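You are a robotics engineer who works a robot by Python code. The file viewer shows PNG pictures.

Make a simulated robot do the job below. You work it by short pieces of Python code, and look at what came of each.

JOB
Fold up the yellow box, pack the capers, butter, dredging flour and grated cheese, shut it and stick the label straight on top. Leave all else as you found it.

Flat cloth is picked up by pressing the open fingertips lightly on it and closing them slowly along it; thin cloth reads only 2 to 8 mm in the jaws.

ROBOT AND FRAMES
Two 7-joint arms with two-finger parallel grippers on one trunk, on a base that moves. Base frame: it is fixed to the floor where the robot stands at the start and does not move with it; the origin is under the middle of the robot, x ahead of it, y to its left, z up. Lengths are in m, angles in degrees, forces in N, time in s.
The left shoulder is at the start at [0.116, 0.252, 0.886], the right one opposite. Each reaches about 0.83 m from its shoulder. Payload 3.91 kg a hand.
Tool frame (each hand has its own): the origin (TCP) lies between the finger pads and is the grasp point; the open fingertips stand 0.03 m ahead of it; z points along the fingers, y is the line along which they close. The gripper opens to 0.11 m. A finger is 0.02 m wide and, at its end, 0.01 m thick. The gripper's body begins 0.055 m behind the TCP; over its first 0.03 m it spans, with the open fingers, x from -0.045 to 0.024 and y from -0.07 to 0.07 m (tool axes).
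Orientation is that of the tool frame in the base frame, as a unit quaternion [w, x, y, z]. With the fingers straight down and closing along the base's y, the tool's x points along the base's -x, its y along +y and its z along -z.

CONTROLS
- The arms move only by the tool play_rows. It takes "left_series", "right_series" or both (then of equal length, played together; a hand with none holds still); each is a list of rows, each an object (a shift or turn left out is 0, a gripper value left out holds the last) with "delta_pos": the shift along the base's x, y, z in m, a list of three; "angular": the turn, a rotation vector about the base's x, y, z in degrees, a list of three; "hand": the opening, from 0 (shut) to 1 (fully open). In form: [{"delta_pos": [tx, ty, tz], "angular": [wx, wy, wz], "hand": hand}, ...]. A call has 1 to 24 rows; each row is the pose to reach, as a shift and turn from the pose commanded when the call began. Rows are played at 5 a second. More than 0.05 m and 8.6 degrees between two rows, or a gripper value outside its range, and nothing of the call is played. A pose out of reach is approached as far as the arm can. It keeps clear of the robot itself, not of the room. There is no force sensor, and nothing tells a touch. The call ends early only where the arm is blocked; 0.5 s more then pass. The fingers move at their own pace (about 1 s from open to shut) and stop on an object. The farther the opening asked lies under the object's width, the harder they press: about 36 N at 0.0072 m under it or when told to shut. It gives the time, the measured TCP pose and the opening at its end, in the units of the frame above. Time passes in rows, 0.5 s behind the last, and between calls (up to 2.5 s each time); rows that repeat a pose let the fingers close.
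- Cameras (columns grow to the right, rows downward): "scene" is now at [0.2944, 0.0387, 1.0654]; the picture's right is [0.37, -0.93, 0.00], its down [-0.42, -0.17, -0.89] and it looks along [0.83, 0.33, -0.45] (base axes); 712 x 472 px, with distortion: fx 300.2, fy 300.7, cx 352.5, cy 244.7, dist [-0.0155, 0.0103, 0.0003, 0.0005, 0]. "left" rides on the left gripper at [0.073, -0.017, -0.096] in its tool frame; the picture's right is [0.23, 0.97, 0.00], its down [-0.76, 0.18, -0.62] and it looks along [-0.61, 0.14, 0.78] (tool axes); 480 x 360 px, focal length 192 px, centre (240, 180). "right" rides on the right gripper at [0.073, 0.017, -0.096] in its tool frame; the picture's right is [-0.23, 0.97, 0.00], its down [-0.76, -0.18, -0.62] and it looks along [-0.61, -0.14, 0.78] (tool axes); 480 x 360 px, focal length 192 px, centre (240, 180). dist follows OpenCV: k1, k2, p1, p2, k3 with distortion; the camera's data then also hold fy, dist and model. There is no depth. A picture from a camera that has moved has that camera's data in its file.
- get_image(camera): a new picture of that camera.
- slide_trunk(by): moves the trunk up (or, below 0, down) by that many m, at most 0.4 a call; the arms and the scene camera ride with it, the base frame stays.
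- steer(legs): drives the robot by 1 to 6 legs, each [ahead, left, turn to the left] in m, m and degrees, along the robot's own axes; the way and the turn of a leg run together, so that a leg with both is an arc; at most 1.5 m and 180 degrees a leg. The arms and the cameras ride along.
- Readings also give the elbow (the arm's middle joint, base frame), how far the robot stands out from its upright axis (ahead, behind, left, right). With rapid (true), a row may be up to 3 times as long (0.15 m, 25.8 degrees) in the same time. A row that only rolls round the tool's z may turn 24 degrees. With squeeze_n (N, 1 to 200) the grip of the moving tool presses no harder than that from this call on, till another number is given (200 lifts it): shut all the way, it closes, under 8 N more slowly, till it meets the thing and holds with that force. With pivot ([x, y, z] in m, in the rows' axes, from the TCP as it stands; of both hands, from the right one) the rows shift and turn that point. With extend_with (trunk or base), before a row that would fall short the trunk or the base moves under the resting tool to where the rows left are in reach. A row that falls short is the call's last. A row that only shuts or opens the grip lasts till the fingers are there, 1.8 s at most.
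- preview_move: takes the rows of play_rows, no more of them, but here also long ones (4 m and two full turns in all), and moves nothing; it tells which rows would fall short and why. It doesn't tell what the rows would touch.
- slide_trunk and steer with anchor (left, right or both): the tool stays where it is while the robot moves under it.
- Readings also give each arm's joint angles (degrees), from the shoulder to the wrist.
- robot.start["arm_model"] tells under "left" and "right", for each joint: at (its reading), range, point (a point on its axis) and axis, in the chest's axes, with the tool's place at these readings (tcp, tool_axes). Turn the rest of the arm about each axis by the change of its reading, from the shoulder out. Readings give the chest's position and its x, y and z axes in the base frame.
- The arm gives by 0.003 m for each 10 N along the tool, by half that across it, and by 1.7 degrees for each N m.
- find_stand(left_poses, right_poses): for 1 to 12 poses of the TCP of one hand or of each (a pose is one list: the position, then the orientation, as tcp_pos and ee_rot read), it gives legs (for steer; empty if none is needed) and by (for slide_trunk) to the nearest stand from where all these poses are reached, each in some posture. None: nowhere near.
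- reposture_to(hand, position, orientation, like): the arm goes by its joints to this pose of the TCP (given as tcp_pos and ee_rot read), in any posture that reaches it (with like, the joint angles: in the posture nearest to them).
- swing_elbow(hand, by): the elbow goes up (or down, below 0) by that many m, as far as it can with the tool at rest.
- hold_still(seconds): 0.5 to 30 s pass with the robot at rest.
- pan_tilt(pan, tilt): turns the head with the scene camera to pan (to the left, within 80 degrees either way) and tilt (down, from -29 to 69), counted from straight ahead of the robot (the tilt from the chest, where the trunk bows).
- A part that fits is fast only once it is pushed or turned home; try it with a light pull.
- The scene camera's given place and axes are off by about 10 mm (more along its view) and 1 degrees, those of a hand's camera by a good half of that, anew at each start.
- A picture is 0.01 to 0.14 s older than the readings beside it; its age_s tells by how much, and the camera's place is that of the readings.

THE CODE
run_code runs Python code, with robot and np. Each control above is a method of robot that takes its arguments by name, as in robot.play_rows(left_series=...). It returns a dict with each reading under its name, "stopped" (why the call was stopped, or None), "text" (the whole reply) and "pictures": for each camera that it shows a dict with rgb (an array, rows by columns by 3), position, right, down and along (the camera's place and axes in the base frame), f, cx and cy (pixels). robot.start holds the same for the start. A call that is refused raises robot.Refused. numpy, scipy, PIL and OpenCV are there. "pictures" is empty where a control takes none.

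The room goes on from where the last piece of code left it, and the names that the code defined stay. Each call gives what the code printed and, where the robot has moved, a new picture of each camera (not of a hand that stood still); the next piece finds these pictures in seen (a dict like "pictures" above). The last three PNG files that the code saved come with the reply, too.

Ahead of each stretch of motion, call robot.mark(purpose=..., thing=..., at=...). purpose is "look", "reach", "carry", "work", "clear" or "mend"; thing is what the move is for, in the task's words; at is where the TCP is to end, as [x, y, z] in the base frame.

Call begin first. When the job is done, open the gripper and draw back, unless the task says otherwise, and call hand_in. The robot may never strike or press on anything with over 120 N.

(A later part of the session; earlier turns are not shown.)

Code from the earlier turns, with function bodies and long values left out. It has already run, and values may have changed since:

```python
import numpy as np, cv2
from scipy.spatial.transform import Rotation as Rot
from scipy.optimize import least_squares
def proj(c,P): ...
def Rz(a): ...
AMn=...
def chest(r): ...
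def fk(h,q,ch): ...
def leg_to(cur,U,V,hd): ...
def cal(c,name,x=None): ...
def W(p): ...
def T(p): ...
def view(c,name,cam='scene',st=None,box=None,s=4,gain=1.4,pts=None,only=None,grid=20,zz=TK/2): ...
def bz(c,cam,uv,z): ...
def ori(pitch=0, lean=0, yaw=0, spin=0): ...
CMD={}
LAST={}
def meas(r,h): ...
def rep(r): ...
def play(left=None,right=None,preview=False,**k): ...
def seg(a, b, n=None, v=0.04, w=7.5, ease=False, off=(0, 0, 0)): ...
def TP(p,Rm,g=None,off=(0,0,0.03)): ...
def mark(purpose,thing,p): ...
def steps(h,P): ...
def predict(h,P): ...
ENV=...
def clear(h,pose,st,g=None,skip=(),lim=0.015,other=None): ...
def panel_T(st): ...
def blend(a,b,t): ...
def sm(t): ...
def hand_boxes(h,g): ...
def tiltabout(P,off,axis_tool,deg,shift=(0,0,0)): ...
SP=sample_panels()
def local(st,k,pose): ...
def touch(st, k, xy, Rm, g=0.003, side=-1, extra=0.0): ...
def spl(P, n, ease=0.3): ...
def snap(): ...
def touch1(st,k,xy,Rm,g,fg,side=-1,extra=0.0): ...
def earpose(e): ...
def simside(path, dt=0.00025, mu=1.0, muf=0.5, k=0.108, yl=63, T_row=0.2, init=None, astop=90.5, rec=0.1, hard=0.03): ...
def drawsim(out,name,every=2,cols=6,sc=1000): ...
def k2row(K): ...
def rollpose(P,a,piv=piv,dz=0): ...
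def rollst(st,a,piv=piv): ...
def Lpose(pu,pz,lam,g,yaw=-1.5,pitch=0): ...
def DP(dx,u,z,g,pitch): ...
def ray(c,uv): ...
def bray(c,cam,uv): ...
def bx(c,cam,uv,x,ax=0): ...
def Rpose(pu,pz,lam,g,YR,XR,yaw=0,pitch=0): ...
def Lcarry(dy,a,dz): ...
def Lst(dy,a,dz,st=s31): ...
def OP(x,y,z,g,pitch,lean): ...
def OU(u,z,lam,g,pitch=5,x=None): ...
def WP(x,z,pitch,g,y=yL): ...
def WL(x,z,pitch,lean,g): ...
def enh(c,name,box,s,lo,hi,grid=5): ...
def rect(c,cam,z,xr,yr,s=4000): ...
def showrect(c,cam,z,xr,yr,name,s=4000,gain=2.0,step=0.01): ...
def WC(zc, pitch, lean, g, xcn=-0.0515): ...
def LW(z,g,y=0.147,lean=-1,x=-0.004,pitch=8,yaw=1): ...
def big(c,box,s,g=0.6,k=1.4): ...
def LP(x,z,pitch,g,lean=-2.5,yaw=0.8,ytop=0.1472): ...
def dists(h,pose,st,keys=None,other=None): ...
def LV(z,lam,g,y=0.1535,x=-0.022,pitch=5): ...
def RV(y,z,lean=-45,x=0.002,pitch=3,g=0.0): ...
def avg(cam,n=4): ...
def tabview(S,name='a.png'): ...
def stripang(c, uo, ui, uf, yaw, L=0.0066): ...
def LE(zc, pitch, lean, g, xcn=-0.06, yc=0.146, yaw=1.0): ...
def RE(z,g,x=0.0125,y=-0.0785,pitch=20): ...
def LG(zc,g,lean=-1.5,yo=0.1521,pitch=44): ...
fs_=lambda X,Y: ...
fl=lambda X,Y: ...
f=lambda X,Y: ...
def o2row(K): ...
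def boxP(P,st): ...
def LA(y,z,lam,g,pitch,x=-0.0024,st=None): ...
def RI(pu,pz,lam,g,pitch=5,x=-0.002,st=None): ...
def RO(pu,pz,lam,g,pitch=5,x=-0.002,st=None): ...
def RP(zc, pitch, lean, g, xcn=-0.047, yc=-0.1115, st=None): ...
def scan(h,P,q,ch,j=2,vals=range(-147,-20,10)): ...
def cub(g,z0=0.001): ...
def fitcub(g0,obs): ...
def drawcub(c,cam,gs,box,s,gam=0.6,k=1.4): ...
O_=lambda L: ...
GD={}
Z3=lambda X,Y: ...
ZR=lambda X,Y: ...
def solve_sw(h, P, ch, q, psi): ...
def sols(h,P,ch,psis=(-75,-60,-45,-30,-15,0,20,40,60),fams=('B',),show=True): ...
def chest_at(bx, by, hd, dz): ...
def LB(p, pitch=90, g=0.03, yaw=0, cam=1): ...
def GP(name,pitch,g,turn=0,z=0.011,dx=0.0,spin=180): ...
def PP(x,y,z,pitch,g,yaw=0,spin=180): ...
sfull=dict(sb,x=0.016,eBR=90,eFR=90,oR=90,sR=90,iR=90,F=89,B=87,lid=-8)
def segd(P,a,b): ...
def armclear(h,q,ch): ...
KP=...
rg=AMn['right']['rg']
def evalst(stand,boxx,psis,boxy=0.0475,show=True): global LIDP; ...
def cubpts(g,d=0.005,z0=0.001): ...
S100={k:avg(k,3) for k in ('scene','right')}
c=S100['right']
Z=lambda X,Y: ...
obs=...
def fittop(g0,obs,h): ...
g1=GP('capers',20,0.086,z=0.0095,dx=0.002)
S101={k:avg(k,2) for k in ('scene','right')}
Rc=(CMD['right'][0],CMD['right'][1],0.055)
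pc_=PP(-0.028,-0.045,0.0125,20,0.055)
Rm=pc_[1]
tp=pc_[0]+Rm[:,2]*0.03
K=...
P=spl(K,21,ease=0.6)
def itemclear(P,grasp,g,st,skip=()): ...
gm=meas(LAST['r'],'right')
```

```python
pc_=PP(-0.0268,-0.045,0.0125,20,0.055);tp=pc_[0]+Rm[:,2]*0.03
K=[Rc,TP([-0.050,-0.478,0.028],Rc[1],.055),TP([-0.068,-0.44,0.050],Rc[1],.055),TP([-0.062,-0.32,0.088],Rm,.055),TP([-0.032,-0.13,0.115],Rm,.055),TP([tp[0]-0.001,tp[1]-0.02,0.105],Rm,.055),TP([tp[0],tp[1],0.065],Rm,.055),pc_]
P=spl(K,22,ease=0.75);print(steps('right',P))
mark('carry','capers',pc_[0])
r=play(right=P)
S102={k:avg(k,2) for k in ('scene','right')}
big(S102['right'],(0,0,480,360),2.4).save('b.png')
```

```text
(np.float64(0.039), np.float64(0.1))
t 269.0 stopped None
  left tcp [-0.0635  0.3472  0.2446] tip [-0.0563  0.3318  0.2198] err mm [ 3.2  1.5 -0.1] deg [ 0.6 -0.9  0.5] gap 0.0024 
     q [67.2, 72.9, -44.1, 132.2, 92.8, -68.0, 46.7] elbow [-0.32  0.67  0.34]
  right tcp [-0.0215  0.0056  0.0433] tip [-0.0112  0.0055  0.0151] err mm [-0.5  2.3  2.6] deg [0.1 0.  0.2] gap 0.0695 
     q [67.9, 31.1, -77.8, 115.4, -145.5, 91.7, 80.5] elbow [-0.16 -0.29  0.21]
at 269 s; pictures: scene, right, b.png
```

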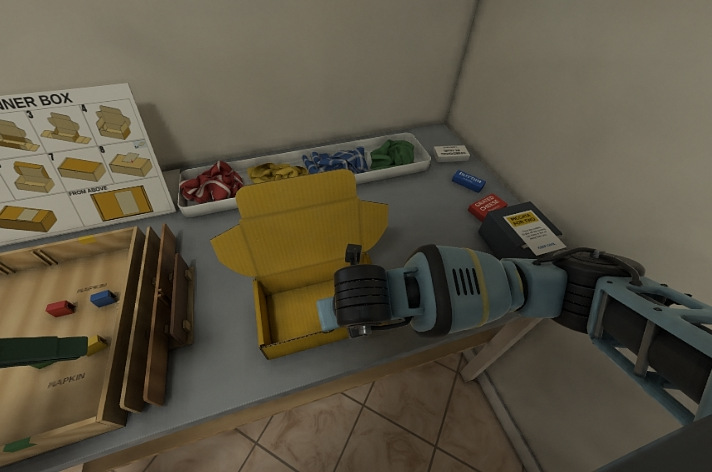

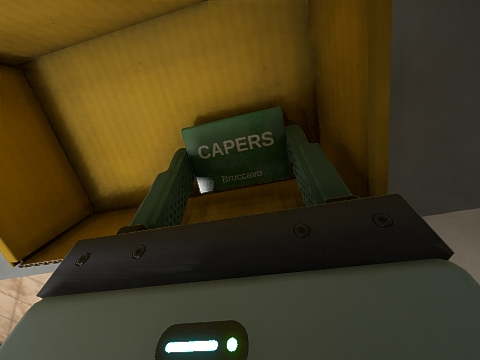

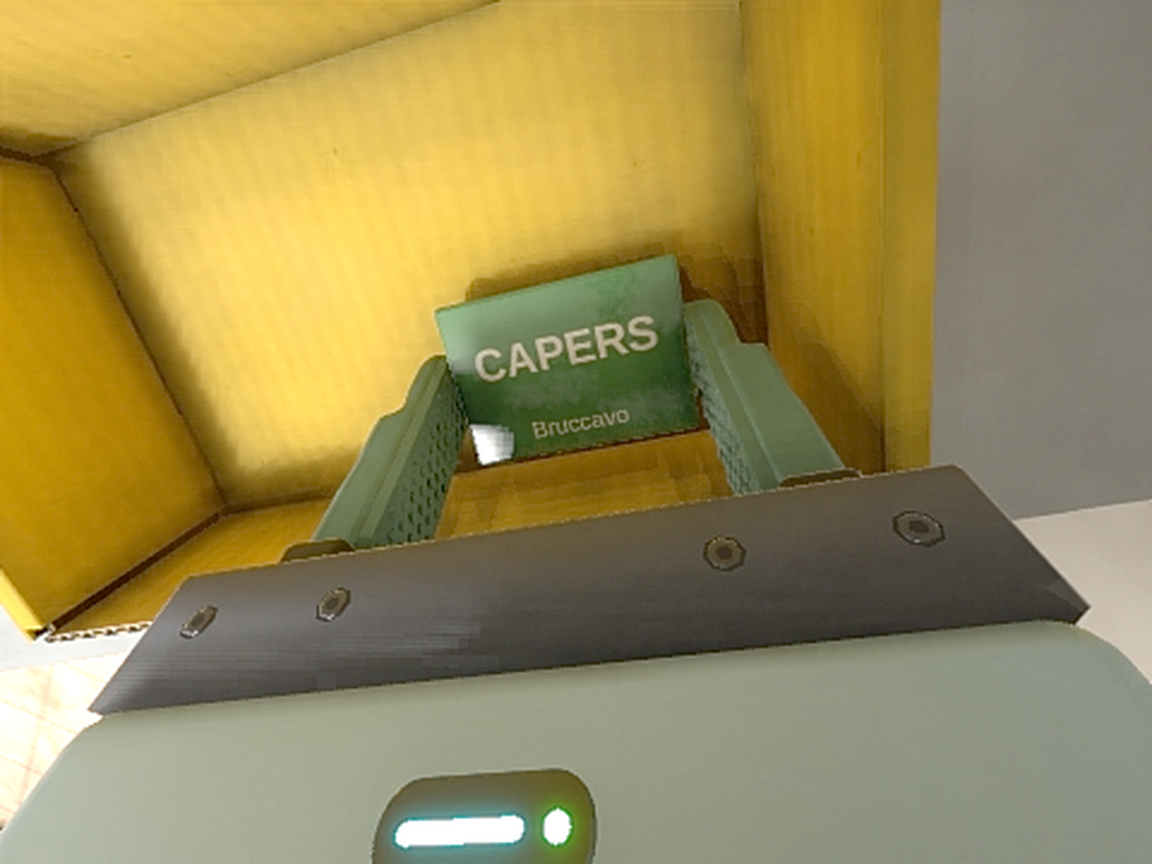

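```python
def tab(stand,items,psis):
    c_=chest_at(*stand);print('stand',stand)
    for k in items:
        P,q=KP[k];s=k+' '
        for psi in psis:
            q_,e=solve_sw('right',P,c_,np.array(q,float),psi);mg=np.minimum(q_-rg[:,0],rg[:,1]-q_);Pj=T(fk('right',q_,c_)[2]);w_,l_=armclear('right',q_,c_)
            dl=min(segd(ENV['disp'][::5],Pj[3],Pj[5]),segd(ENV['label'][::5],Pj[3],Pj[5]),segd(ENV['label'][::5],Pj[1],Pj[3]))-0.065
            s+=f'| {psi}: '+('X' if e>1e-3 else f'j{mg[1:].argmin()+2}:{mg[1:].min():.0f} j1={q_[0]:.0f} j4={q_[3]:.0f} w{w_*1000:.0f} l{min(l_,0.2)*1000:.0f} d{min(dl,0.2)*1000:.0f} ')
        print(s)
TT=panel_T(sfull);LIDP=np.vstack([SP[k][::7]@TT[k][0].T+TT[k][1] for k in ('lid','tuck','dR','dL')])
KP['bP']=(PP(0,0.085,0.014,20,0.09,yaw=90),[112,6,-104,110,-110,80,33]);KP['bG']=(GP('butter',20,0.1),KP['bG'][1])
KP['cP']=(PP(0,0.04,0.014,5,0.09,yaw=90),[112,6,-104,110,-110,80,33]);KP['fP']=(PP(0.034,-0.039,0.014,32,0.10),[80,20,-90,110,-150,90,90])
KP['lG']=(LB([0.0,-0.433,0.073]),[-15,41,17,97,25,19,110]);KP['lP']=(LB([-0.02,0.047,0.10],75),[30,20,-65,123,130,80,-20])
tab((-0.27,0.05,1.7,0),('bG','fG','bP','fP'),(-28,-10,10))
tab((-0.37,0.0935,1.7,0),('fP','cG','cP','lP'),(-60,-28,-10))
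tab((-0.31,0.05,1.7,-0.1),('bG','fG','bP','fP'),(-28,-10,10))
tab((-0.4455,0.0935,1.7,-0.1),('fP','cG','cP','lP'),(-60,-28,-10))
```

```text
stand (-0.27, 0.05, 1.7, 0)
bG | -28: j5:21 j1=54 j4=78 w55 l200 d81 | -10: j5:33 j1=67 j4=78 w31 l200 d99 | 10: j5:46 j1=88 j4=78 w23 l200 d116 
fG | -28: j5:37 j1=71 j4=42 w59 l200 d92 | -10: j4:40 j1=78 j4=42 w59 l200 d105 | 10: j4:40 j1=87 j4=42 w59 l200 d119 
bP | -28: j4:29 j1=70 j4=115 w235 l26 d109 | -10: j4:29 j1=85 j4=115 w243 l17 d165 | 10: j4:29 j1=100 j4=115 w273 l13 d200 
fP | -28: j5:-3 j1=66 j4=129 w198 l75 d75 | -10: j5:8 j1=82 j4=129 w222 l58 d141 | 10: j4:15 j1=98 j4=129 w269 l55 d200 
stand (-0.37, 0.0935, 1.7, 0)
fP | -60: j5:-18 j1=34 j4=122 w243 l117 d182 | -28: j5:-1 j1=61 j4=122 w190 l117 d112 | -10: j5:7 j1=79 j4=122 w191 l116 d144 
cG | -60: j5:16 j1=55 j4=58 w56 l200 d77 | -28: j6:32 j1=61 j4=58 w56 l200 d92 | -10: j6:40 j1=71 j4=58 w56 l200 d95 
cP | -60: j6:4 j1=48 j4=105 w310 l43 d191 | -28: j6:23 j1=71 j4=105 w255 l43 d149 | -10: j6:35 j1=85 j4=105 w250 l43 d182 
lP | -60: j4:15 j1=37 j4=129 w228 l200 d175 | -28: j6:-6 j1=67 j4=129 w261 l159 d147 | -10: j6:-14 j1=80 j4=129 w305 l110 d191 
stand (-0.31, 0.05, 1.7, -0.1)
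bG | -28: j6:20 j1=75 j4=82 w40 l200 d35 | -10: j6:29 j1=91 j4=82 w19 l200 d80 | 10: j6:41 j1=117 j4=82 w15 l200 d103 
fG | -28: j5:38 j1=89 j4=51 w59 l200 d56 | -10: j4:49 j1=98 j4=51 w59 l200 d76 | 10: j4:49 j1=111 j4=51 w59 l200 d96 
bP | -28: j4:23 j1=87 j4=121 w248 l6 d83 | -10: j4:23 j1=103 j4=121 w241 l7 d123 | 10: j4:23 j1=120 j4=121 w256 l11 d200 
fP | -28: j6:-5 j1=83 j4=138 w216 l55 d46 | -10: j6:5 j1=100 j4=138 w221 l41 d96 | 10: j4:6 j1=118 j4=138 w249 l53 d188 
stand (-0.4455, 0.0935, 1.7, -0.1)
fP | -60: j5:-9 j1=57 j4=123 w276 l117 d192 | -28: j6:13 j1=81 j4=123 w200 l117 d91 | -10: j4:21 j1=98 j4=123 w187 l117 d110 
cG | -60: j6:14 j1=84 j4=48 w56 l200 d57 | -28: j6:24 j1=92 j4=48 w56 l200 d82 | -10: j6:32 j1=102 j4=48 w56 l200 d91 
cP | -60: j6:-7 j1=71 j4=102 w337 l43 d199 | -28: j6:14 j1=91 j4=102 w268 l43 d138 | -10: j6:27 j1=104 j4=102 w253 l43 d155 
lP | -60: j4:5 j1=50 j4=139 w266 l200 d200 | -28: j6:-4 j1=80 j4=139 w252 l184 d126 | -10: j6:-11 j1=97 j4=139 w272 l137 d143
at 269 s; pictures: none, as the robot has not moved
```

```python
m_=meas(LAST['r'],'right');IN={}
def placed(g,grasp,now):
    Rr=now[1]@grasp[1].T;c=now[0]+Rr@(np.array([g[0],g[1],0.001])-grasp[0]);return np.array([c[0],c[1],g[2]+np.degrees(np.arctan2(Rr[1,0],Rr[0,0])),g[3],g[4],g[5],0.004])
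IN['capers']=placed(GD['capers'],gm,m_);print(IN['capers'].round(4));ENV['capers']=cubpts(IN['capers'])
Rc=(CMD['right'][0],CMD['right'][1],0.080);tp=Rc[0]+Rc[1][:,2]*0.03
Rb=TP([0.072,-0.378,0.125],ori(20,0,-56.7,180),0.102)
K=[Rc,TP(tp+[0,0.001,0.06],Rc[1],.080),TP(tp+[-0.002,-0.03,0.098],ori(20,0,-6,180),.082),TP([0.0,-0.15,0.125],ori(20,0,-22,180),.095),TP([0.035,-0.28,0.13],ori(20,0,-42,180),.102),Rb]
P=[Rc]+spl(K,14,ease=0.5);print(steps('right',P));predict('right',P)
print([clear('right',x,sfull,lim=0.02) for x in P])
mark('clear','capers',Rb[0])
r=play(right=P,squeeze_n=200)
S103={k:avg(k,2) for k in ('scene','right')}
drawcub(S103['scene'],'scene',[IN['capers']],(230,230,410,380),6).save('a.png')
```

```text
[-0.0121  0.005  -0.9336  0.0508  0.07    0.019   0.004 ]
(np.float64(0.043), np.float64(6.3))
right err 0.0 margin [70. 55. 54. 16. 21. 24. 74.] step 7.0 end [  99.   69.  -89.   99. -115.   82.   92.] elbow end [-0.24 -0.45  0.38] y range -0.45 -0.3
['base:f-tip:7 F:f-car:6 eFR:f+:12 oR:f+:15 sR:f+:7 iR:f+:6 capers:f-tip:3 table:f-tip:9', 'F:f-:17 eFR:f+:13 oR:f+:16 sR:f+:8 iR:f+:6 capers:f-tip:9', 'eFR:f+:19 oR:f+:18 sR:f+:11 iR:f+:11', 'sR:f+tip:17 iR:f+tip:18', '', '', '', '', '', '', '', '', '', '', '']
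t 272.7 stopped None
  left tcp [-0.0629  0.3473  0.2444] tip [-0.0557  0.332   0.2196] err mm [ 3.8  1.7 -0.3] deg [ 0.6 -0.9  0.5] gap 0.0024 
     q [67.1, 72.8, -44.1, 132.1, 92.7, -67.9, 46.7] elbow [-0.32  0.67  0.34]
  right tcp [ 0.0689 -0.3697  0.1532] tip [ 0.0745 -0.3783  0.125 ] err mm [ 2.5 -0.3  0. ] deg [ 0.   0.  -0.2] gap 0.1015 
     q [74.2, 66.6, -57.9, 99.0, -123.0, 90.5, 86.6] elbow [-0.25 -0.44  0.33]
at 273 s; pictures: scene, right, a.png
```

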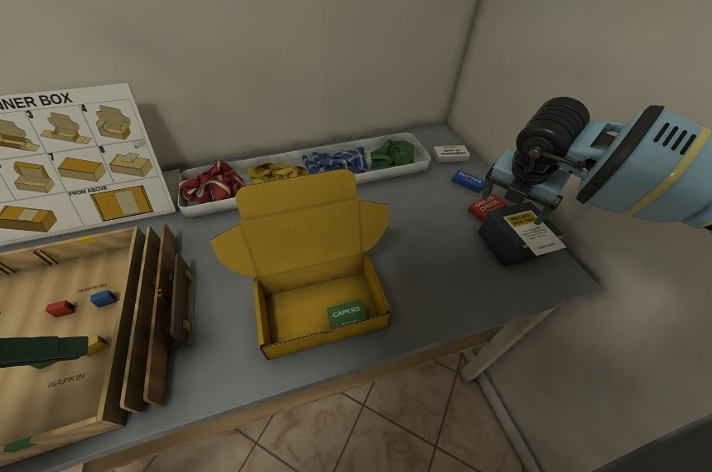

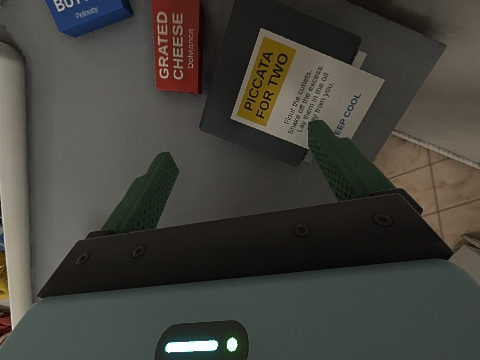

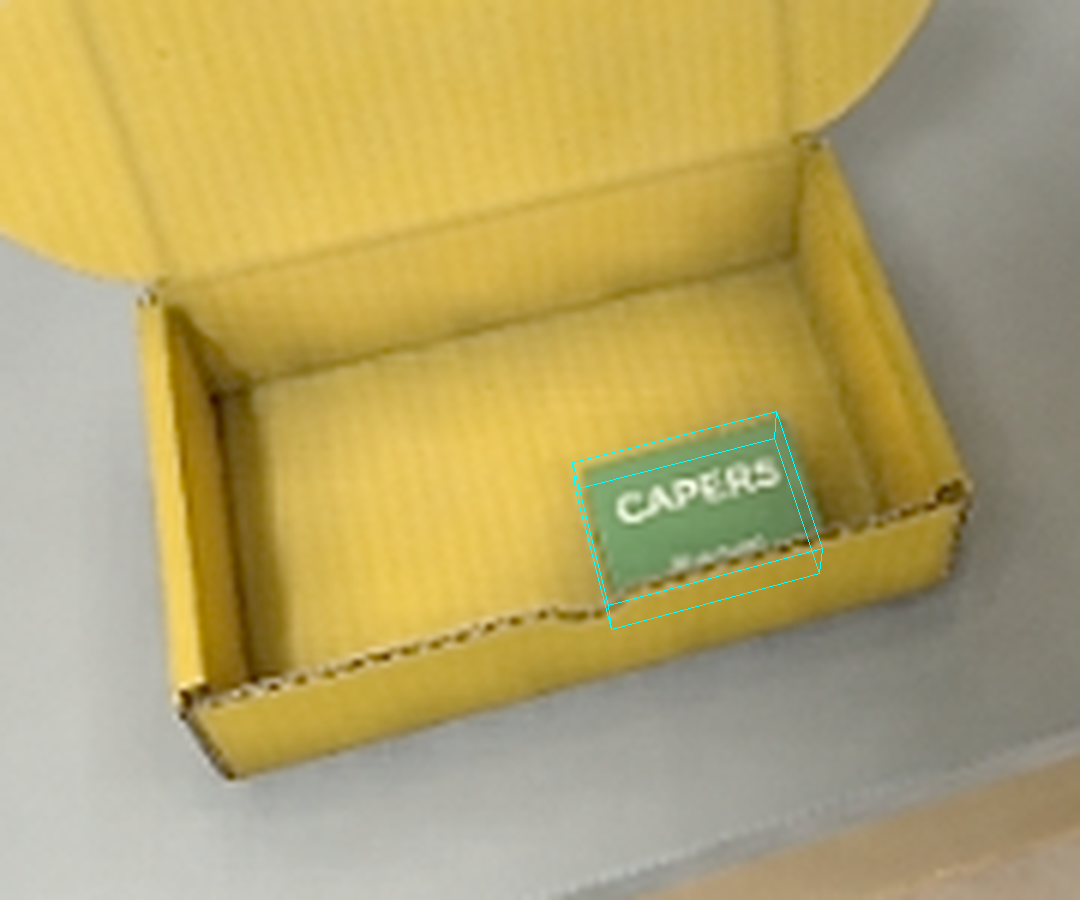

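```python
def drive(U,V,hd=None):
    r0=LAST['r'];cur=r0['robot x, y, heading'];hd=cur[2] if hd is None else hd
    leg=leg_to(cur,U,V,hd);print('leg',np.round(leg,4))
    r=robot.steer(legs=[leg]);new=r['robot x, y, heading'];Rd=Rz(new[2]-cur[2]);b0=T([cur[0],cur[1],0]);b1=T([new[0],new[1],0])
    for h in CMD: CMD[h]=(Rd@(CMD[h][0]-b0)+b1,Rd@CMD[h][1])
    rep(r);print('base',b1.round(4)[:2],new[2]);
    if r['stopped']: print(r['text'])
    return r
mark('reach','butter',Rb[0]+[0.195,-0.0155,0])
r=drive(-0.2505,0.078)
S104={k:avg(k,3) for k in ('scene','right')}
drawcub(S104['right'],'right',GD.values(),(0,0,480,360),2.6).save('b.png')
view(S104['scene'],'a.png','scene',sfull,None,1.8,1.4,grid=40)
```

```text
leg [ 0.1946 -0.021   0.    ]
t 274.9 stopped None
  left tcp [0.1275 0.3309 0.2451] tip [0.1347 0.3154 0.2204] err mm [ 2.2 -2.7  0.4] deg [ 0.5 -0.9  0.3] gap 0.0024 
     q [67.1, 72.8, -44.1, 132.1, 92.7, -67.9, 46.7] elbow [-0.12  0.65  0.34]
  right tcp [ 0.2545 -0.3884  0.1533] tip [ 0.2601 -0.397   0.1251] err mm [-3.8 -6.9  0.1] deg [ 0.1 -0.1 -0.3] gap 0.1015 
     q [74.1, 66.7, -57.9, 99.1, -123.0, 90.4, 86.6] elbow [-0.06 -0.46  0.33]
base [-0.2536  0.0816] 25.0
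at 275 s; pictures: scene, right, left, b.png, a.png
```

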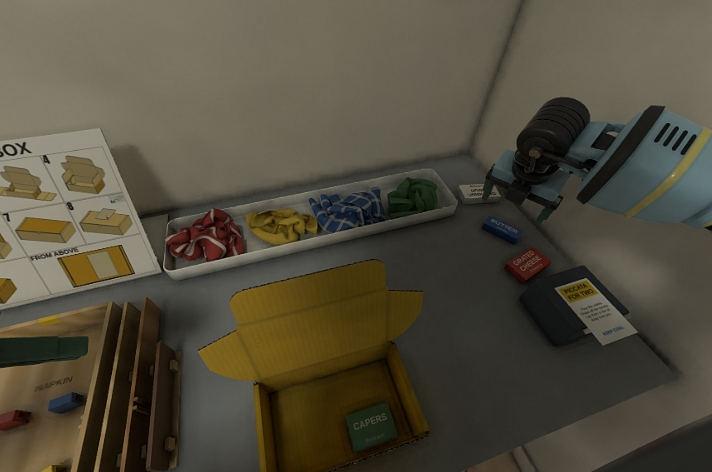

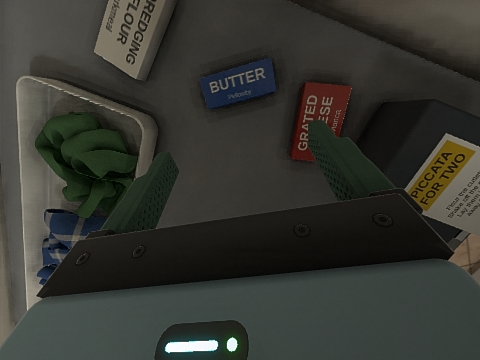

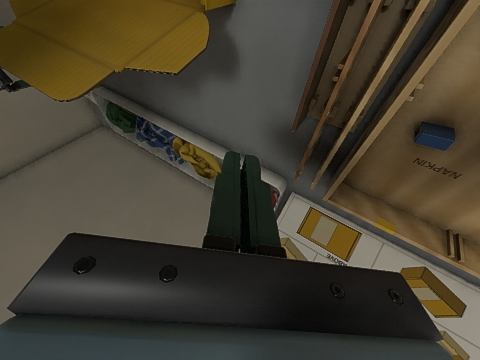

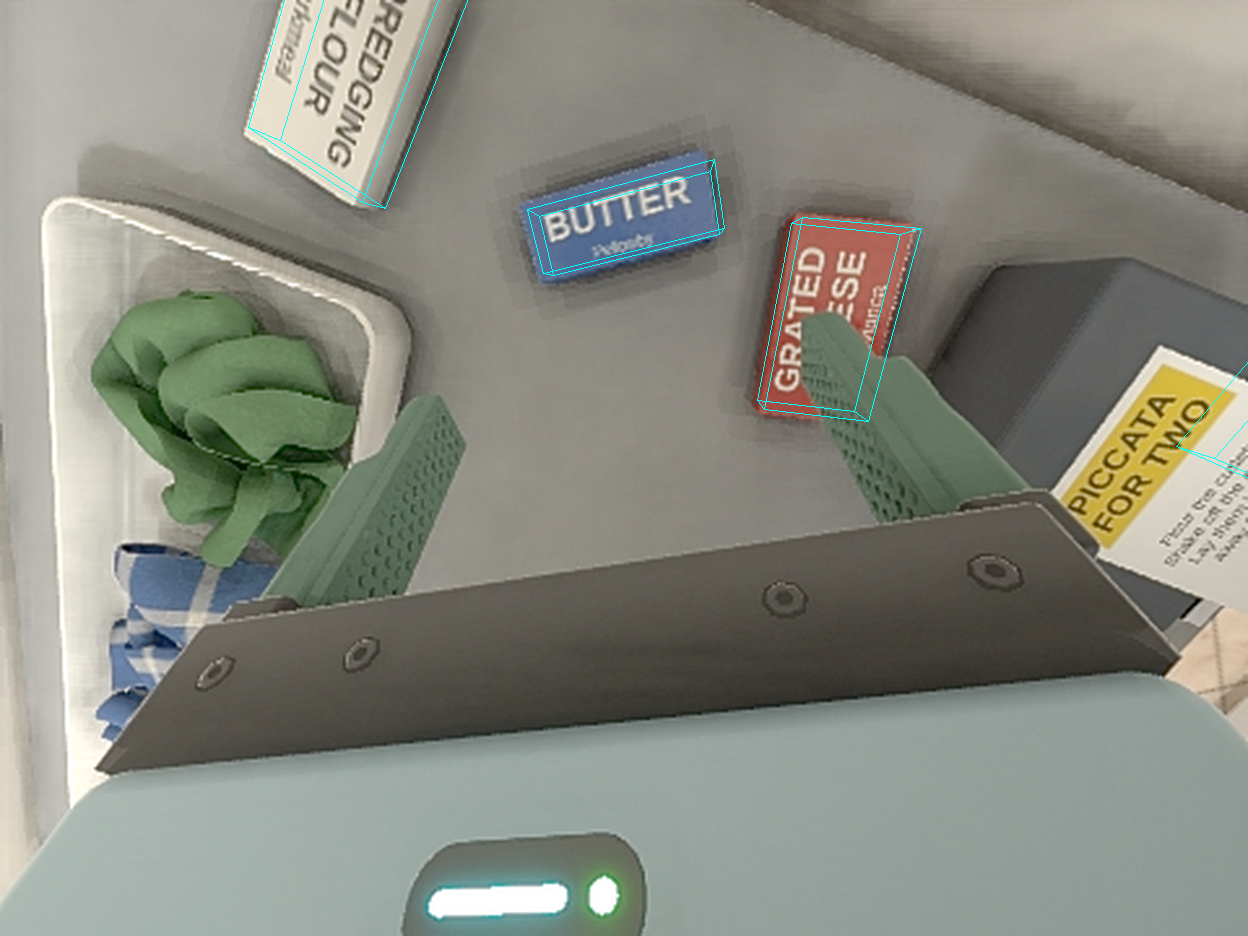

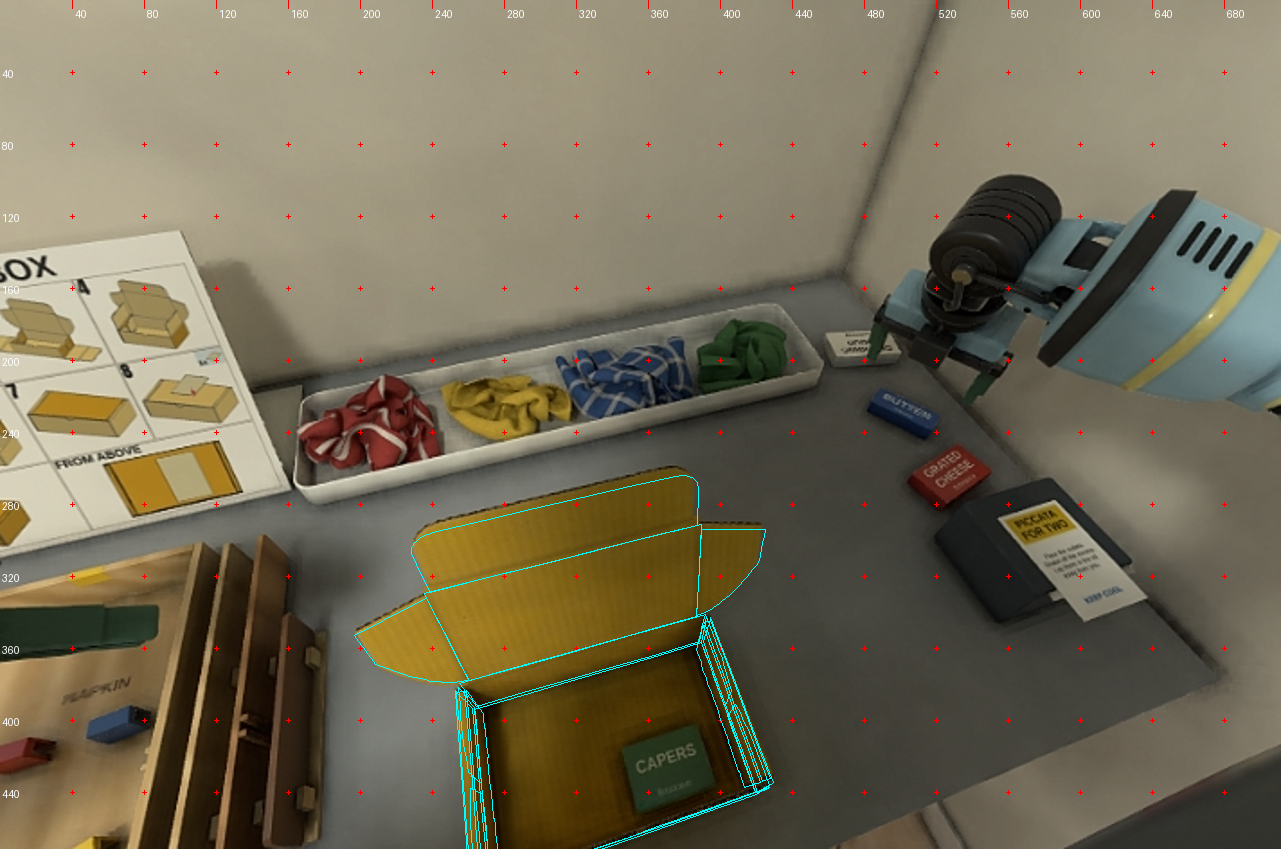

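```python
for h,e,d in (('right',[2.5,-0.3,0],[0,0,-0.2]),('left',[3.8,1.7,-0.3],[0.6,-0.9,0.5])):
    p_,R_=meas(LAST['r'],h);CMD[h]=(p_-np.array(e)/1000,Rot.from_rotvec(-np.radians(d)).as_matrix()@R_)
c=S104['right'];Z=lambda X,Y:(X/2.6-.5,Y/2.6-.5);O_=lambda L:[(c,'right',k,Z(*uv)) for k,uv in L]
GD['butter']=fittop(GD['butter'],O_([((1,1,1),(519,201)),((1,-1,1),(710,149)),((-1,-1,1),(720,233)),((-1,1,1),(543,283))]),0.020)
GD['cheese']=fittop(GD['cheese'],O_([((1,-1,1),(793,212)),((-1,-1,1),(921,225)),((-1,1,1),(868,421)),((1,1,1),(755,407))]),0.020)
print([bz(c,'right',Z(*uv),0.021).round(4) for uv in [(244,132),(362,204),(282,0),(441,0)]],cub(GD['flour'])[(1,1,1)].round(4),cub(GD['flour'])[(-1,1,1)].round(4))
for k in ('butter','cheese'): ENV[k]=cubpts(GD[k])
drawcub(S104['scene'],'scene',[GD[k] for k in ('butter','cheese','flour')],(440,160,580,300),7).save('a.png')
drawcub(c,'right',[GD[k] for k in ('butter','cheese','flour')],(80,0,380,180),4).save('b.png')
Rc=(CMD['right'][0],CMD['right'][1],0.102)
g1=GP('butter',20,0.102,z=0.0095,dx=0.002);ap=g1[0]-g1[1][:,2]*0.035
P=spl([Rc,(ap,g1[1],0.102),g1],5,ease=0.6)
for x in P: print(clear('right',x,sfull,lim=0.02))
predict('right',P)
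```

```text
[  0.2897  -0.446  -55.8382   0.0344   0.0852] [0.5, 0.5, -0.7, -0.4, 0.7, 0.6, -0.5, -0.6]
[ 0.182  -0.4396 15.1465  0.0549  0.0869] [-0.0, 0.1, 0.2, -0.0, -0.2, -0.2, 0.0, 0.1]
[array([ 0.4624, -0.4194,  0.021 ]), array([ 0.4046, -0.4097,  0.021 ]), array([ 0.4513, -0.4733,  0.021 ]), array([ 0.3867, -0.4952,  0.021 ])] [ 0.4608 -0.4218  0.0209] [ 0.4048 -0.4105  0.0209]



butter:f-tip:9 cheese:f+tip:14
butter:f-tip:8 cheese:f+:10 table:f-tip:6
right err 0.0 margin [94. 80. 73. 47. 41. 28. 87.] step 6.0 end [  76.   61.  -74.   77. -123.   69.   80.] elbow end [-0.04 -0.44  0.31] y range -0.46 -0.44
at 275 s; pictures: a.png, b.png
```

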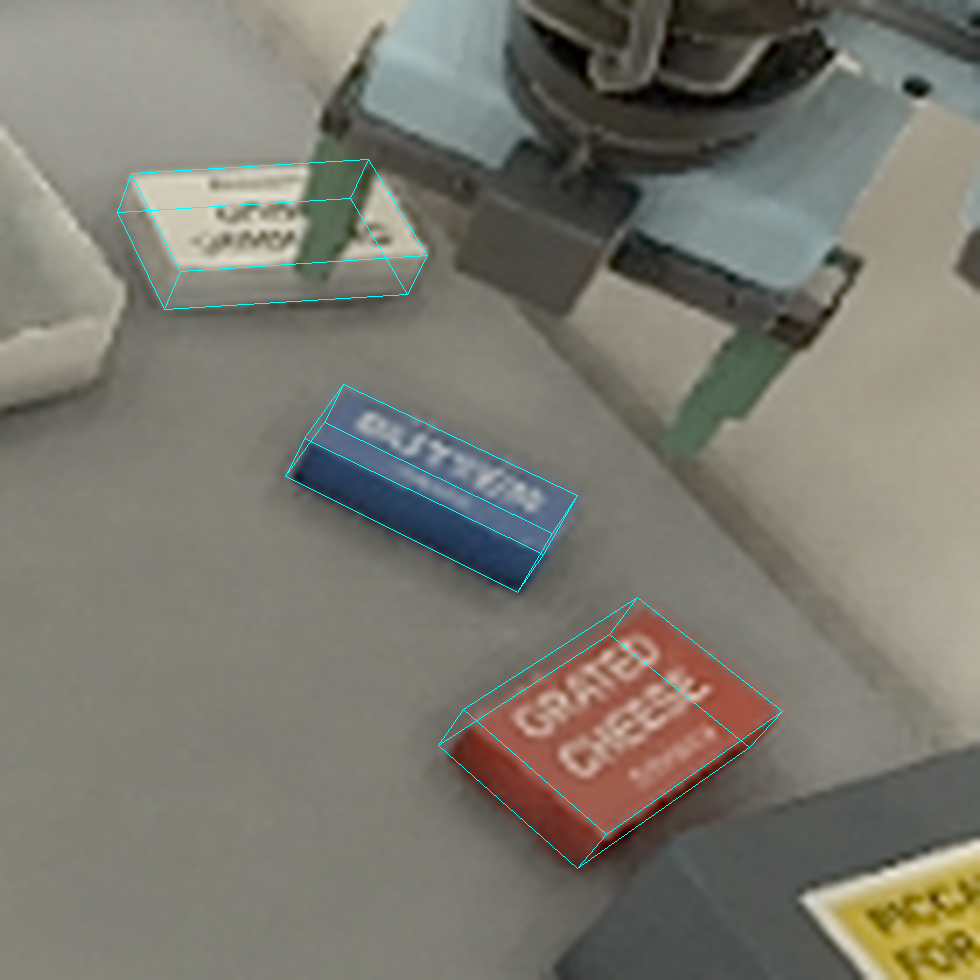

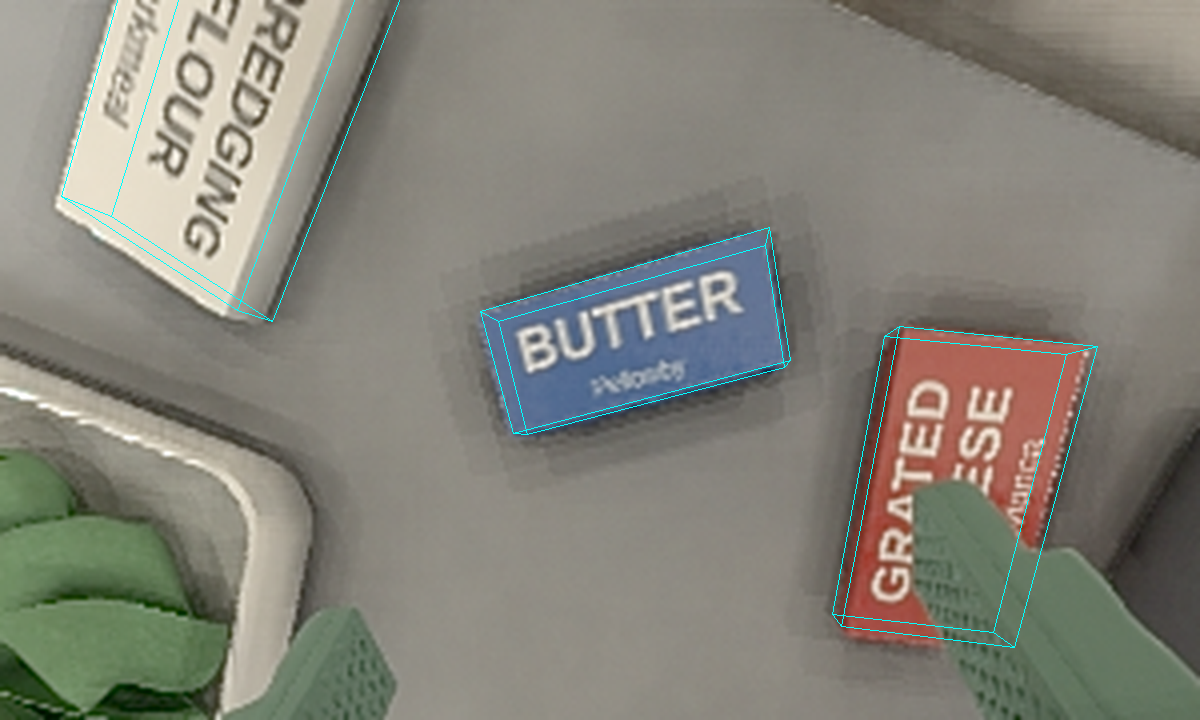

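```python
mark('reach','butter',g1[0])
r=play(right=P+[(g1[0],g1[1],0.102),(g1[0],g1[1],0.07)],squeeze_n=15)
S105={k:avg(k,2) for k in ('scene','right')}
drawcub(S105['right'],'right',[GD['butter']],(0,0,480,360),2.2).save('b.png')
```

```text
t 277.5 stopped None
  left tcp [0.1287 0.3299 0.2434] tip [0.1358 0.3145 0.2187] err mm [ 4.9  0.8 -2. ] deg [ 0.6 -0.9  0.5] gap 0.0024 
     q [67.1, 72.8, -44.1, 132.1, 92.7, -67.9, 46.7] elbow [-0.12  0.65  0.34]
  right tcp [ 0.2903 -0.4384  0.0375] tip [ 0.296  -0.4469  0.0093] err mm [ 5.3  0.7 -0.2] deg [ 0.1  0.2 -0.1] gap 0.0843 
     q [67.5, 58.8, -60.6, 76.3, -127.7, 72.8, 76.3] elbow [-0.04 -0.44  0.29]
at 278 s; pictures: scene, right, b.png
```

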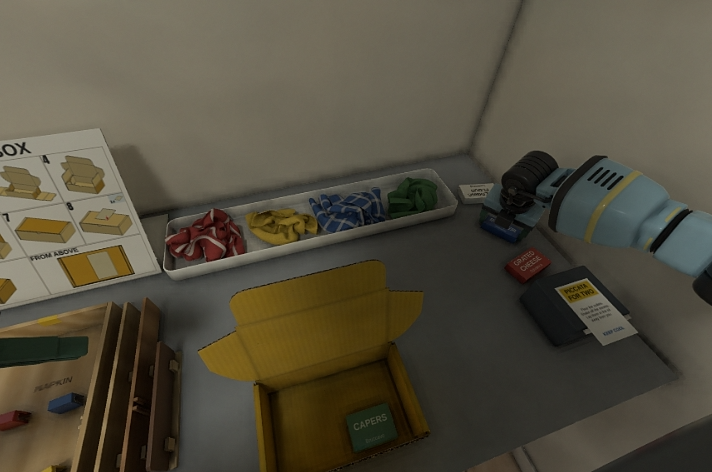

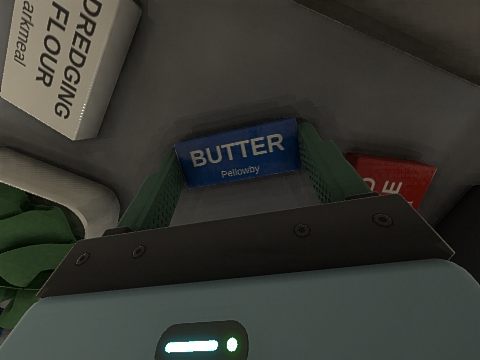

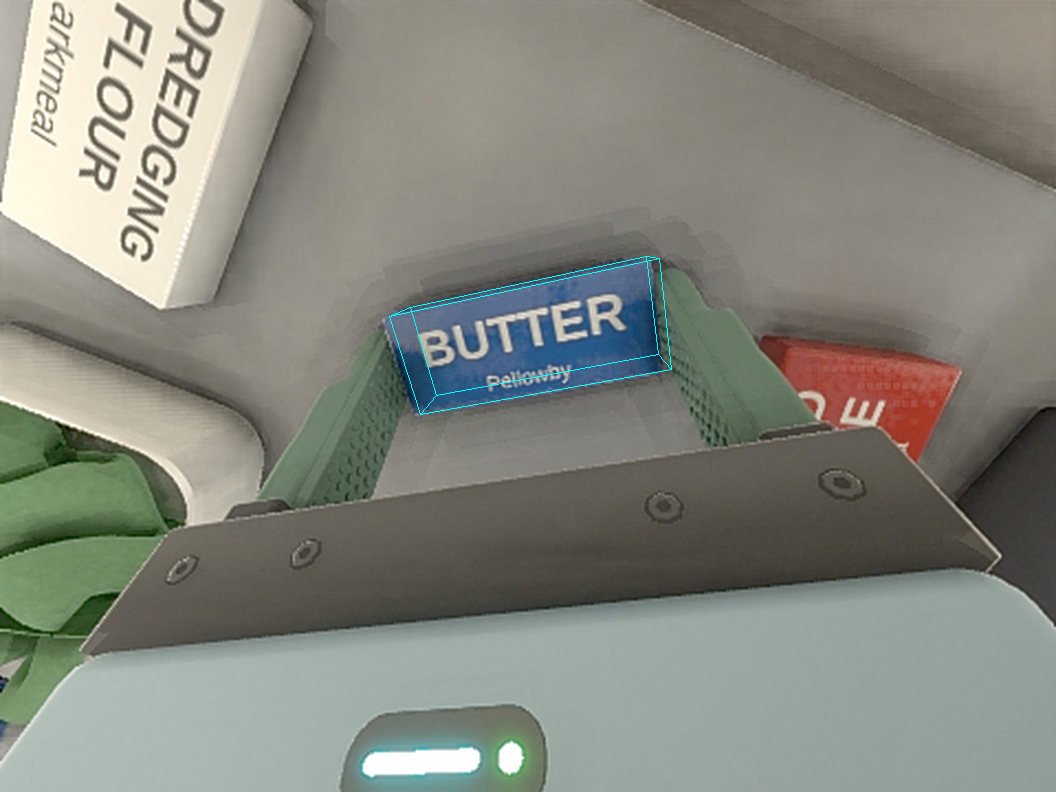

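```python
from scipy.interpolate import PchipInterpolator as PCH
gm=meas(LAST['r'],'right');tpm=gm[0]+gm[1][:,2]*0.03;a_=Rz(GD['butter'][2])[:,0];d_=(np.r_[GD['butter'][:2],0]-tpm*[1,1,0])@a_;GD['butter'][:2]=(tpm+a_*d_)[:2];print('offset',d_)
def bywrist(keys,n,g,spin=180):
    # keys: row, wrist x, wrist y, tip z, yaw, pitch
    k=np.array(keys,float);X=PCH(k[:,0],k[:,1:])(np.arange(1,n+1));out=[]
    for wx,wy,z,yaw,pt in X:
        Rm=ori(pt,0,yaw,spin);v=Rm[:,2]*0.22;out.append(TP([wx+v[0],wy+v[1],z],Rm,g))
    return out
def wr(P): return (P[0]-P[1][:,2]*0.19)
def track(P,psi=None,h='right'):
    r=LAST['r'];c_=chest(r);q=np.array(r[h+'_joint angles'])
    if psi is None:
        Pj=fk(h,q,c_)[2];sg=1 if h=='right' else -1;a=Pj[5]-Pj[1];a/=np.linalg.norm(a);o=np.cross(a,[0,0,1.])*sg;o/=np.linalg.norm(o);u=np.cross(o,a)*sg;e=Pj[3]-Pj[1];psi=np.degrees(np.arctan2(e@u,e@o))
    Q=[];E=[];Lc=[]
    for x in P:
        q,e=solve_sw(h,x,c_,q,psi);Q.append(q);Pj=T(fk(h,q,c_)[2]);E.append(Pj[3]);Lc.append(min(segd(LIDP,Pj[3],Pj[5]),0.3)-0.06)
    Q=np.array(Q);E=np.array(E);rg=AMn[h]['rg']
    print('psi',round(psi),'margin',np.minimum(Q-rg[:,0],rg[:,1]-Q).min(0).round(),'step',np.abs(np.diff(Q,axis=0)).max().round(),'end',Q[-1].round(),'elbow y min',E[:,1].min().round(3),'z min',E[:,2].min().round(2),'forearm-lid',round(min(Lc),3))
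Rc=(CMD['right'][0],CMD['right'][1],0.07);w0=wr(Rc);y0=GD['butter'][2]
bP=PP(-0.002,0.0815+d_*-1,0.0115,20,0.07,yaw=90);w1=wr(bP);print(w0,w1,(bP[0]+bP[1][:,2]*.03))
P=bywrist([(0,w0[0],w0[1],0.0095,y0,20),(1,w0[0],w0[1]+0.002,0.032,y0+3,20),(2,w0[0]-0.002,w0[1]+0.008,0.058,y0+10,20),(6,0.225,-0.335,0.10,y0+43,20),(11,0.15,-0.27,0.105,y0+84,20),(15,0.06,-0.225,0.105,y0+117,20),(19,0.018,-0.12,0.105,87,20),(23,w1[0]-0.001,w1[1]-0.012,0.10,88.8,20),(24,w1[0]-0.001,w1[1]-0.003,0.088,88.8,20)],24,0.07)
print(steps('right',P));track(P+[bP])
print(itemclear(P+seg(P[-1],bP,3),gm,GD['butter'],sfull,skip=('butter','base')))
ENV.pop('butter',None)
print([clear('right',(x[0],x[1],0.085),sfull,lim=0.025) for x in P+seg(P[-1],bP,3)])
```

```text
offset -0.004286844599287381
[ 0.2485 -0.3854  0.2162] [0.0152 0.0581 0.2182] [0.0168 0.1333 0.0115]
(np.float64(0.051), np.float64(8.6))
psi -6 margin [76. 40. 40. -2. 36. 40. 98.] step 12.0 end [  87.   17. -107.  121. -128.   64.   24.] elbow y min -0.481 z min 0.28 forearm-lid 0.011
['cheese:32', 'cheese:49', 'F:50', 'F:50', 'F:50', 'F:50', 'F:50', 'F:50', 'F:50', 'F:50', 'F:50', 'F:50', 'F:50', 'dR:30', 'dR:29', 'dR:19', 'dR:1', 'dR:18', 'sR:27', 'lid:31', 'lid:34', 'lid:36', 'sL:31', 'iL:16', 'iL:10', 'iL:9', 'iL:8']
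['', '', '', '', '', '', '', '', '', '', '', '', '', '', '', '', 'tuck:cam:22 dR:f+:-0', 'lid:f+tip:17 dR:f+:9', 'lid:f+:18 dR:f+:17', 'lid:f+:20', 'lid:f+:23', 'lid:f+:25', '', 'F:f-tip:21 lid:f+:23', 'F:f-:14 B:f+:19 lid:f+:18 eFL:f-tip:20 eBL:f+tip:20 oL:f+tip:22 sL:f+tip:15 iL:f+tip:13 dL:f+tip:25', 'F:f-:9 B:f+:15 lid:f+:16 eFL:f-tip:19 eBL:f+tip:19 oL:f-tip:21 sL:f+:21 iL:f-tip:12 dL:f+:24', 'base:f-tip:6 F:f-:8 B:f+:13 lid:f+car:15 eFL:f-tip:17 eBL:f+tip:18 oL:f-tip:20 iL:f-tip:11 table:f-tip:8']
at 278 s; pictures: none, as the robot has not moved
```

```python
def drive(U,V,hd=None):
    r0=LAST['r'];cur=r0['robot x, y, heading'];hd=cur[2] if hd is None else hd
    er={}
    for h in CMD:
        p_,R_=meas(r0,h);er[h]=(R_.T@(CMD[h][0]-p_),R_.T@CMD[h][1])
    leg=leg_to(cur,U,V,hd);print('leg',np.round(leg,4))
    r=robot.steer(legs=[leg])
    for h in CMD:
        p_,R_=meas(r,h);CMD[h]=(p_+R_@er[h][0],R_@er[h][1])
    rep(r);new=r['robot x, y, heading'];print('base',T([new[0],new[1],0]).round(4)[:2],new[2],'chest',T(r['chest position']).round(4))
    if r['stopped']: print(r['text'])
    return r
P=bywrist([(0,w0[0],w0[1],0.0095,y0,20),(1,w0[0],w0[1]+0.002,0.030,y0+3,20),(2,w0[0],w0[1]+0.006,0.056,y0+10,20),(7,0.235,-0.365,0.105,y0+50,20)],7,0.07)
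print(steps('right',P));track(P);print([clear('right',(x[0],x[1],0.085),sfull,lim=0.025) for x in P])
mark('carry','butter',bP[0])
r=play(right=P)
r=drive(-0.355,0.118)
S106={k:avg(k,2) for k in ('scene','right')}
view(S106['scene'],'a.png','scene',sfull,(170,200,430,440),4.5,1.4)
```

```text
(np.float64(0.028), np.float64(8.6))
psi -6 margin [93. 80. 84. 52. 37. 40. 98.] step 8.0 end [  76.   67.  -63.   92. -113.   70.   32.] elbow y min -0.462 z min 0.3 forearm-lid 0.24
['', '', '', '', '', '', '']
t 279.3 stopped None
  left tcp [0.1286 0.33   0.2434] tip [0.1357 0.3146 0.2187] err mm [ 4.8  0.8 -2. ] deg [ 0.6 -0.9  0.5] gap 0.0024 
     q [67.1, 72.8, -44.1, 132.1, 92.7, -67.9, 46.7] elbow [-0.12  0.65  0.34]
  right tcp [ 0.3052 -0.3709  0.133 ] tip [ 0.3155 -0.372   0.1048] err mm [ 5.6  0.7 -0.2] deg [-0.1 -0.1 -0.1] gap 0.0843 
     q [73.4, 65.1, -58.1, 90.6, -114.3, 71.8, 30.6] elbow [-0.05 -0.45  0.32]
leg [-0.1006  0.0392  0.    ]
t 281.1 stopped None
  left tcp [0.0273 0.3661 0.2442] tip [0.0345 0.3507 0.2195] err mm [ 4.8  0.8 -2. ] deg [ 0.6 -0.9  0.5] gap 0.0024 
     q [67.1, 72.8, -44.1, 132.1, 92.7, -67.9, 46.7] elbow [-0.23  0.68  0.34]
  right tcp [ 0.2041 -0.3335  0.1326] tip [ 0.2142 -0.3347  0.1044] err mm [ 5.6  0.7 -0.2] deg [-0.1 -0.1 -0.1] gap 0.0843 
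     q [73.5, 65.2, -58.1, 90.7, -114.3, 71.9, 30.8] elbow [-0.15 -0.42  0.33]
base [-0.3558  0.1167] 25.0 chest [-0.3313  0.1174  0.4122]
at 281 s; pictures: scene, right, left, a.png
```

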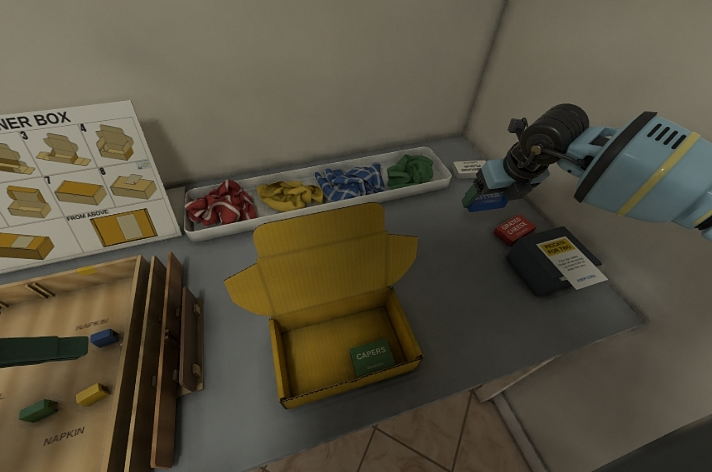

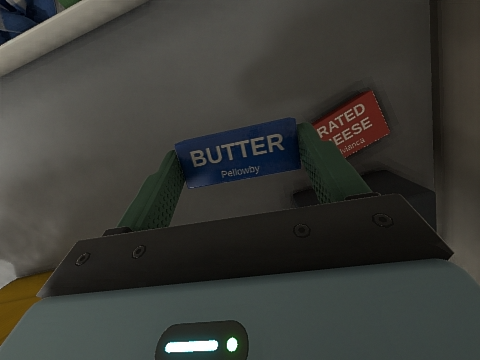

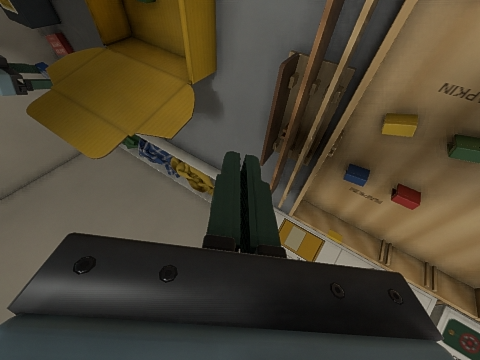

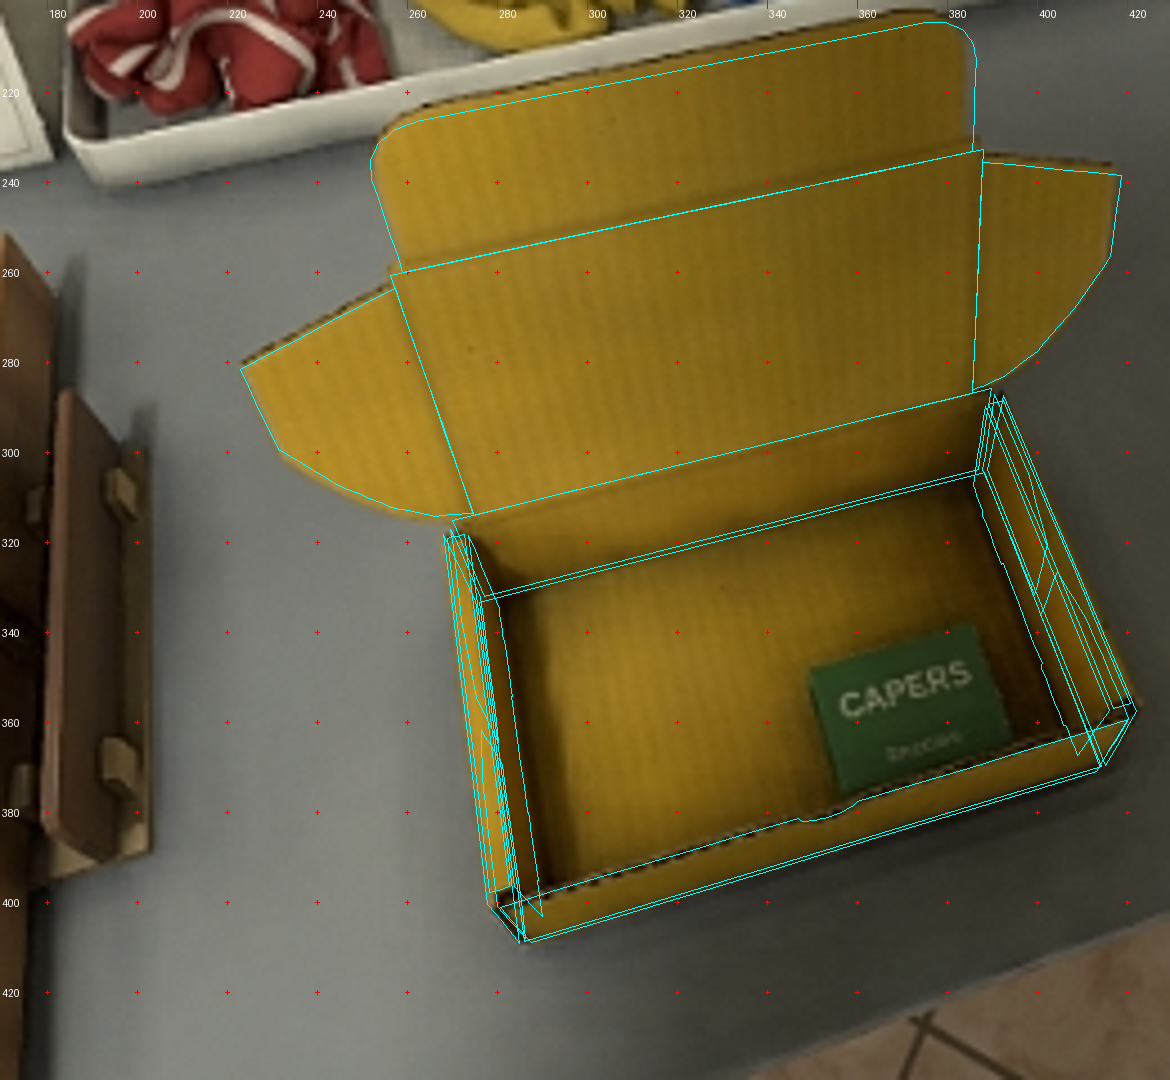

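```python
sfull.update(lid=-9);TT=panel_T(sfull);LIDP=np.vstack([SP[k][::7]@TT[k][0].T+TT[k][1] for k in ('lid','tuck','dR','dL')])
Rc=(CMD['right'][0],CMD['right'][1],0.07);w0=wr(Rc);y0=GD['butter'][2]+50;print(w0)
P=bywrist([(0,w0[0],w0[1],0.105,y0,20),(4,0.075,-0.30,0.112,y0+33,20),(8,0.012,-0.235,0.112,y0+66,20),(12,-0.006,-0.115,0.108,87,20),(16,w1[0]-0.006,w1[1]-0.018,0.102,88.8,20),(17,w1[0]-0.004,w1[1]-0.004,0.088,88.8,20),(18,w1[0]-0.004,w1[1]-0.001,0.068,88.8,20),(19,w1[0]-0.004,w1[1]-0.001,0.05,88.8,20)],19,0.07)
print(steps('right',P));track(P+[bP])
print(itemclear(P,gm,GD['butter'],sfull,skip=('butter','base')))
print([clear('right',(x[0],x[1],0.085),sfull,lim=0.02) for x in P])
```

```text
[ 0.1346 -0.3274  0.3116]
(np.float64(0.046), np.float64(8.5))
psi -9 margin [ 79.  49.  52.  11.  47.  41. 148.] step 9.0 end [  83.   26.  -95.  110. -117.   63.   -1.] elbow y min -0.445 z min 0.27 forearm-lid 0.044
['F:50', 'F:50', 'F:50', 'F:50', 'F:50', 'F:50', 'F:50', 'F:50', 'dR:37', 'dR:33', 'sR:32', 'sR:30', 'F:32', 'F:32', 'F:33', 'F:32', 'iL:17', 'iL:9', 'iL:10']
['', '', '', '', '', '', '', '', '', '', '', '', '', '', '', '', 'F:f-tip:19', 'F:f-tip:11 eFL:f-tip:20 eBL:f+tip:19 sL:f+tip:13 iL:f+tip:12', 'F:f-:5 B:f+:19 lid:f+:19 eFL:f-tip:19 eBL:f+tip:19 sL:f+tip:18 iL:f+tip:12']
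at 281 s; pictures: none, as the robot has not moved
```

```python
P=bywrist([(0,w0[0],w0[1],0.105,y0,20),(4,0.075,-0.30,0.112,y0+33,20),(8,0.012,-0.235,0.112,y0+66,20),(12,-0.006,-0.115,0.108,87,20),(16,w1[0]-0.004,w1[1]-0.018,0.102,88.8,20),(17,w1[0]-0.002,w1[1]-0.004,0.092,88.8,20),(18,w1[0]-0.002,w1[1]-0.001,0.080,88.8,20)],18,0.07)
mark('carry','butter',bP[0])
r=play(right=P)
S107={k:avg(k,2) for k in ('scene','right')}
view(S107['right'],'b.png','right',sfull,None,2.6,1.8,only=('base','F','B','iL','iR','lid'))
```

```text
t 285.0 stopped None
  left tcp [0.0253 0.3668 0.2463] tip [0.0325 0.3515 0.2216] err mm [2.9 1.6 0.1] deg [ 0.6 -0.9  0.5] gap 0.0024 
     q [67.2, 72.8, -44.1, 132.2, 92.8, -68.0, 46.7] elbow [-0.23  0.68  0.34]
  right tcp [0.0193 0.1237 0.1087] tip [0.0195 0.1341 0.0805] err mm [4.7 1.7 0.5] deg [0.2 0.1 0.1] gap 0.0843 
     q [74.5, 25.0, -73.8, 115.4, -116.8, 82.6, -4.4] elbow [-0.04 -0.24  0.23]
at 285 s; pictures: scene, right, b.png
```

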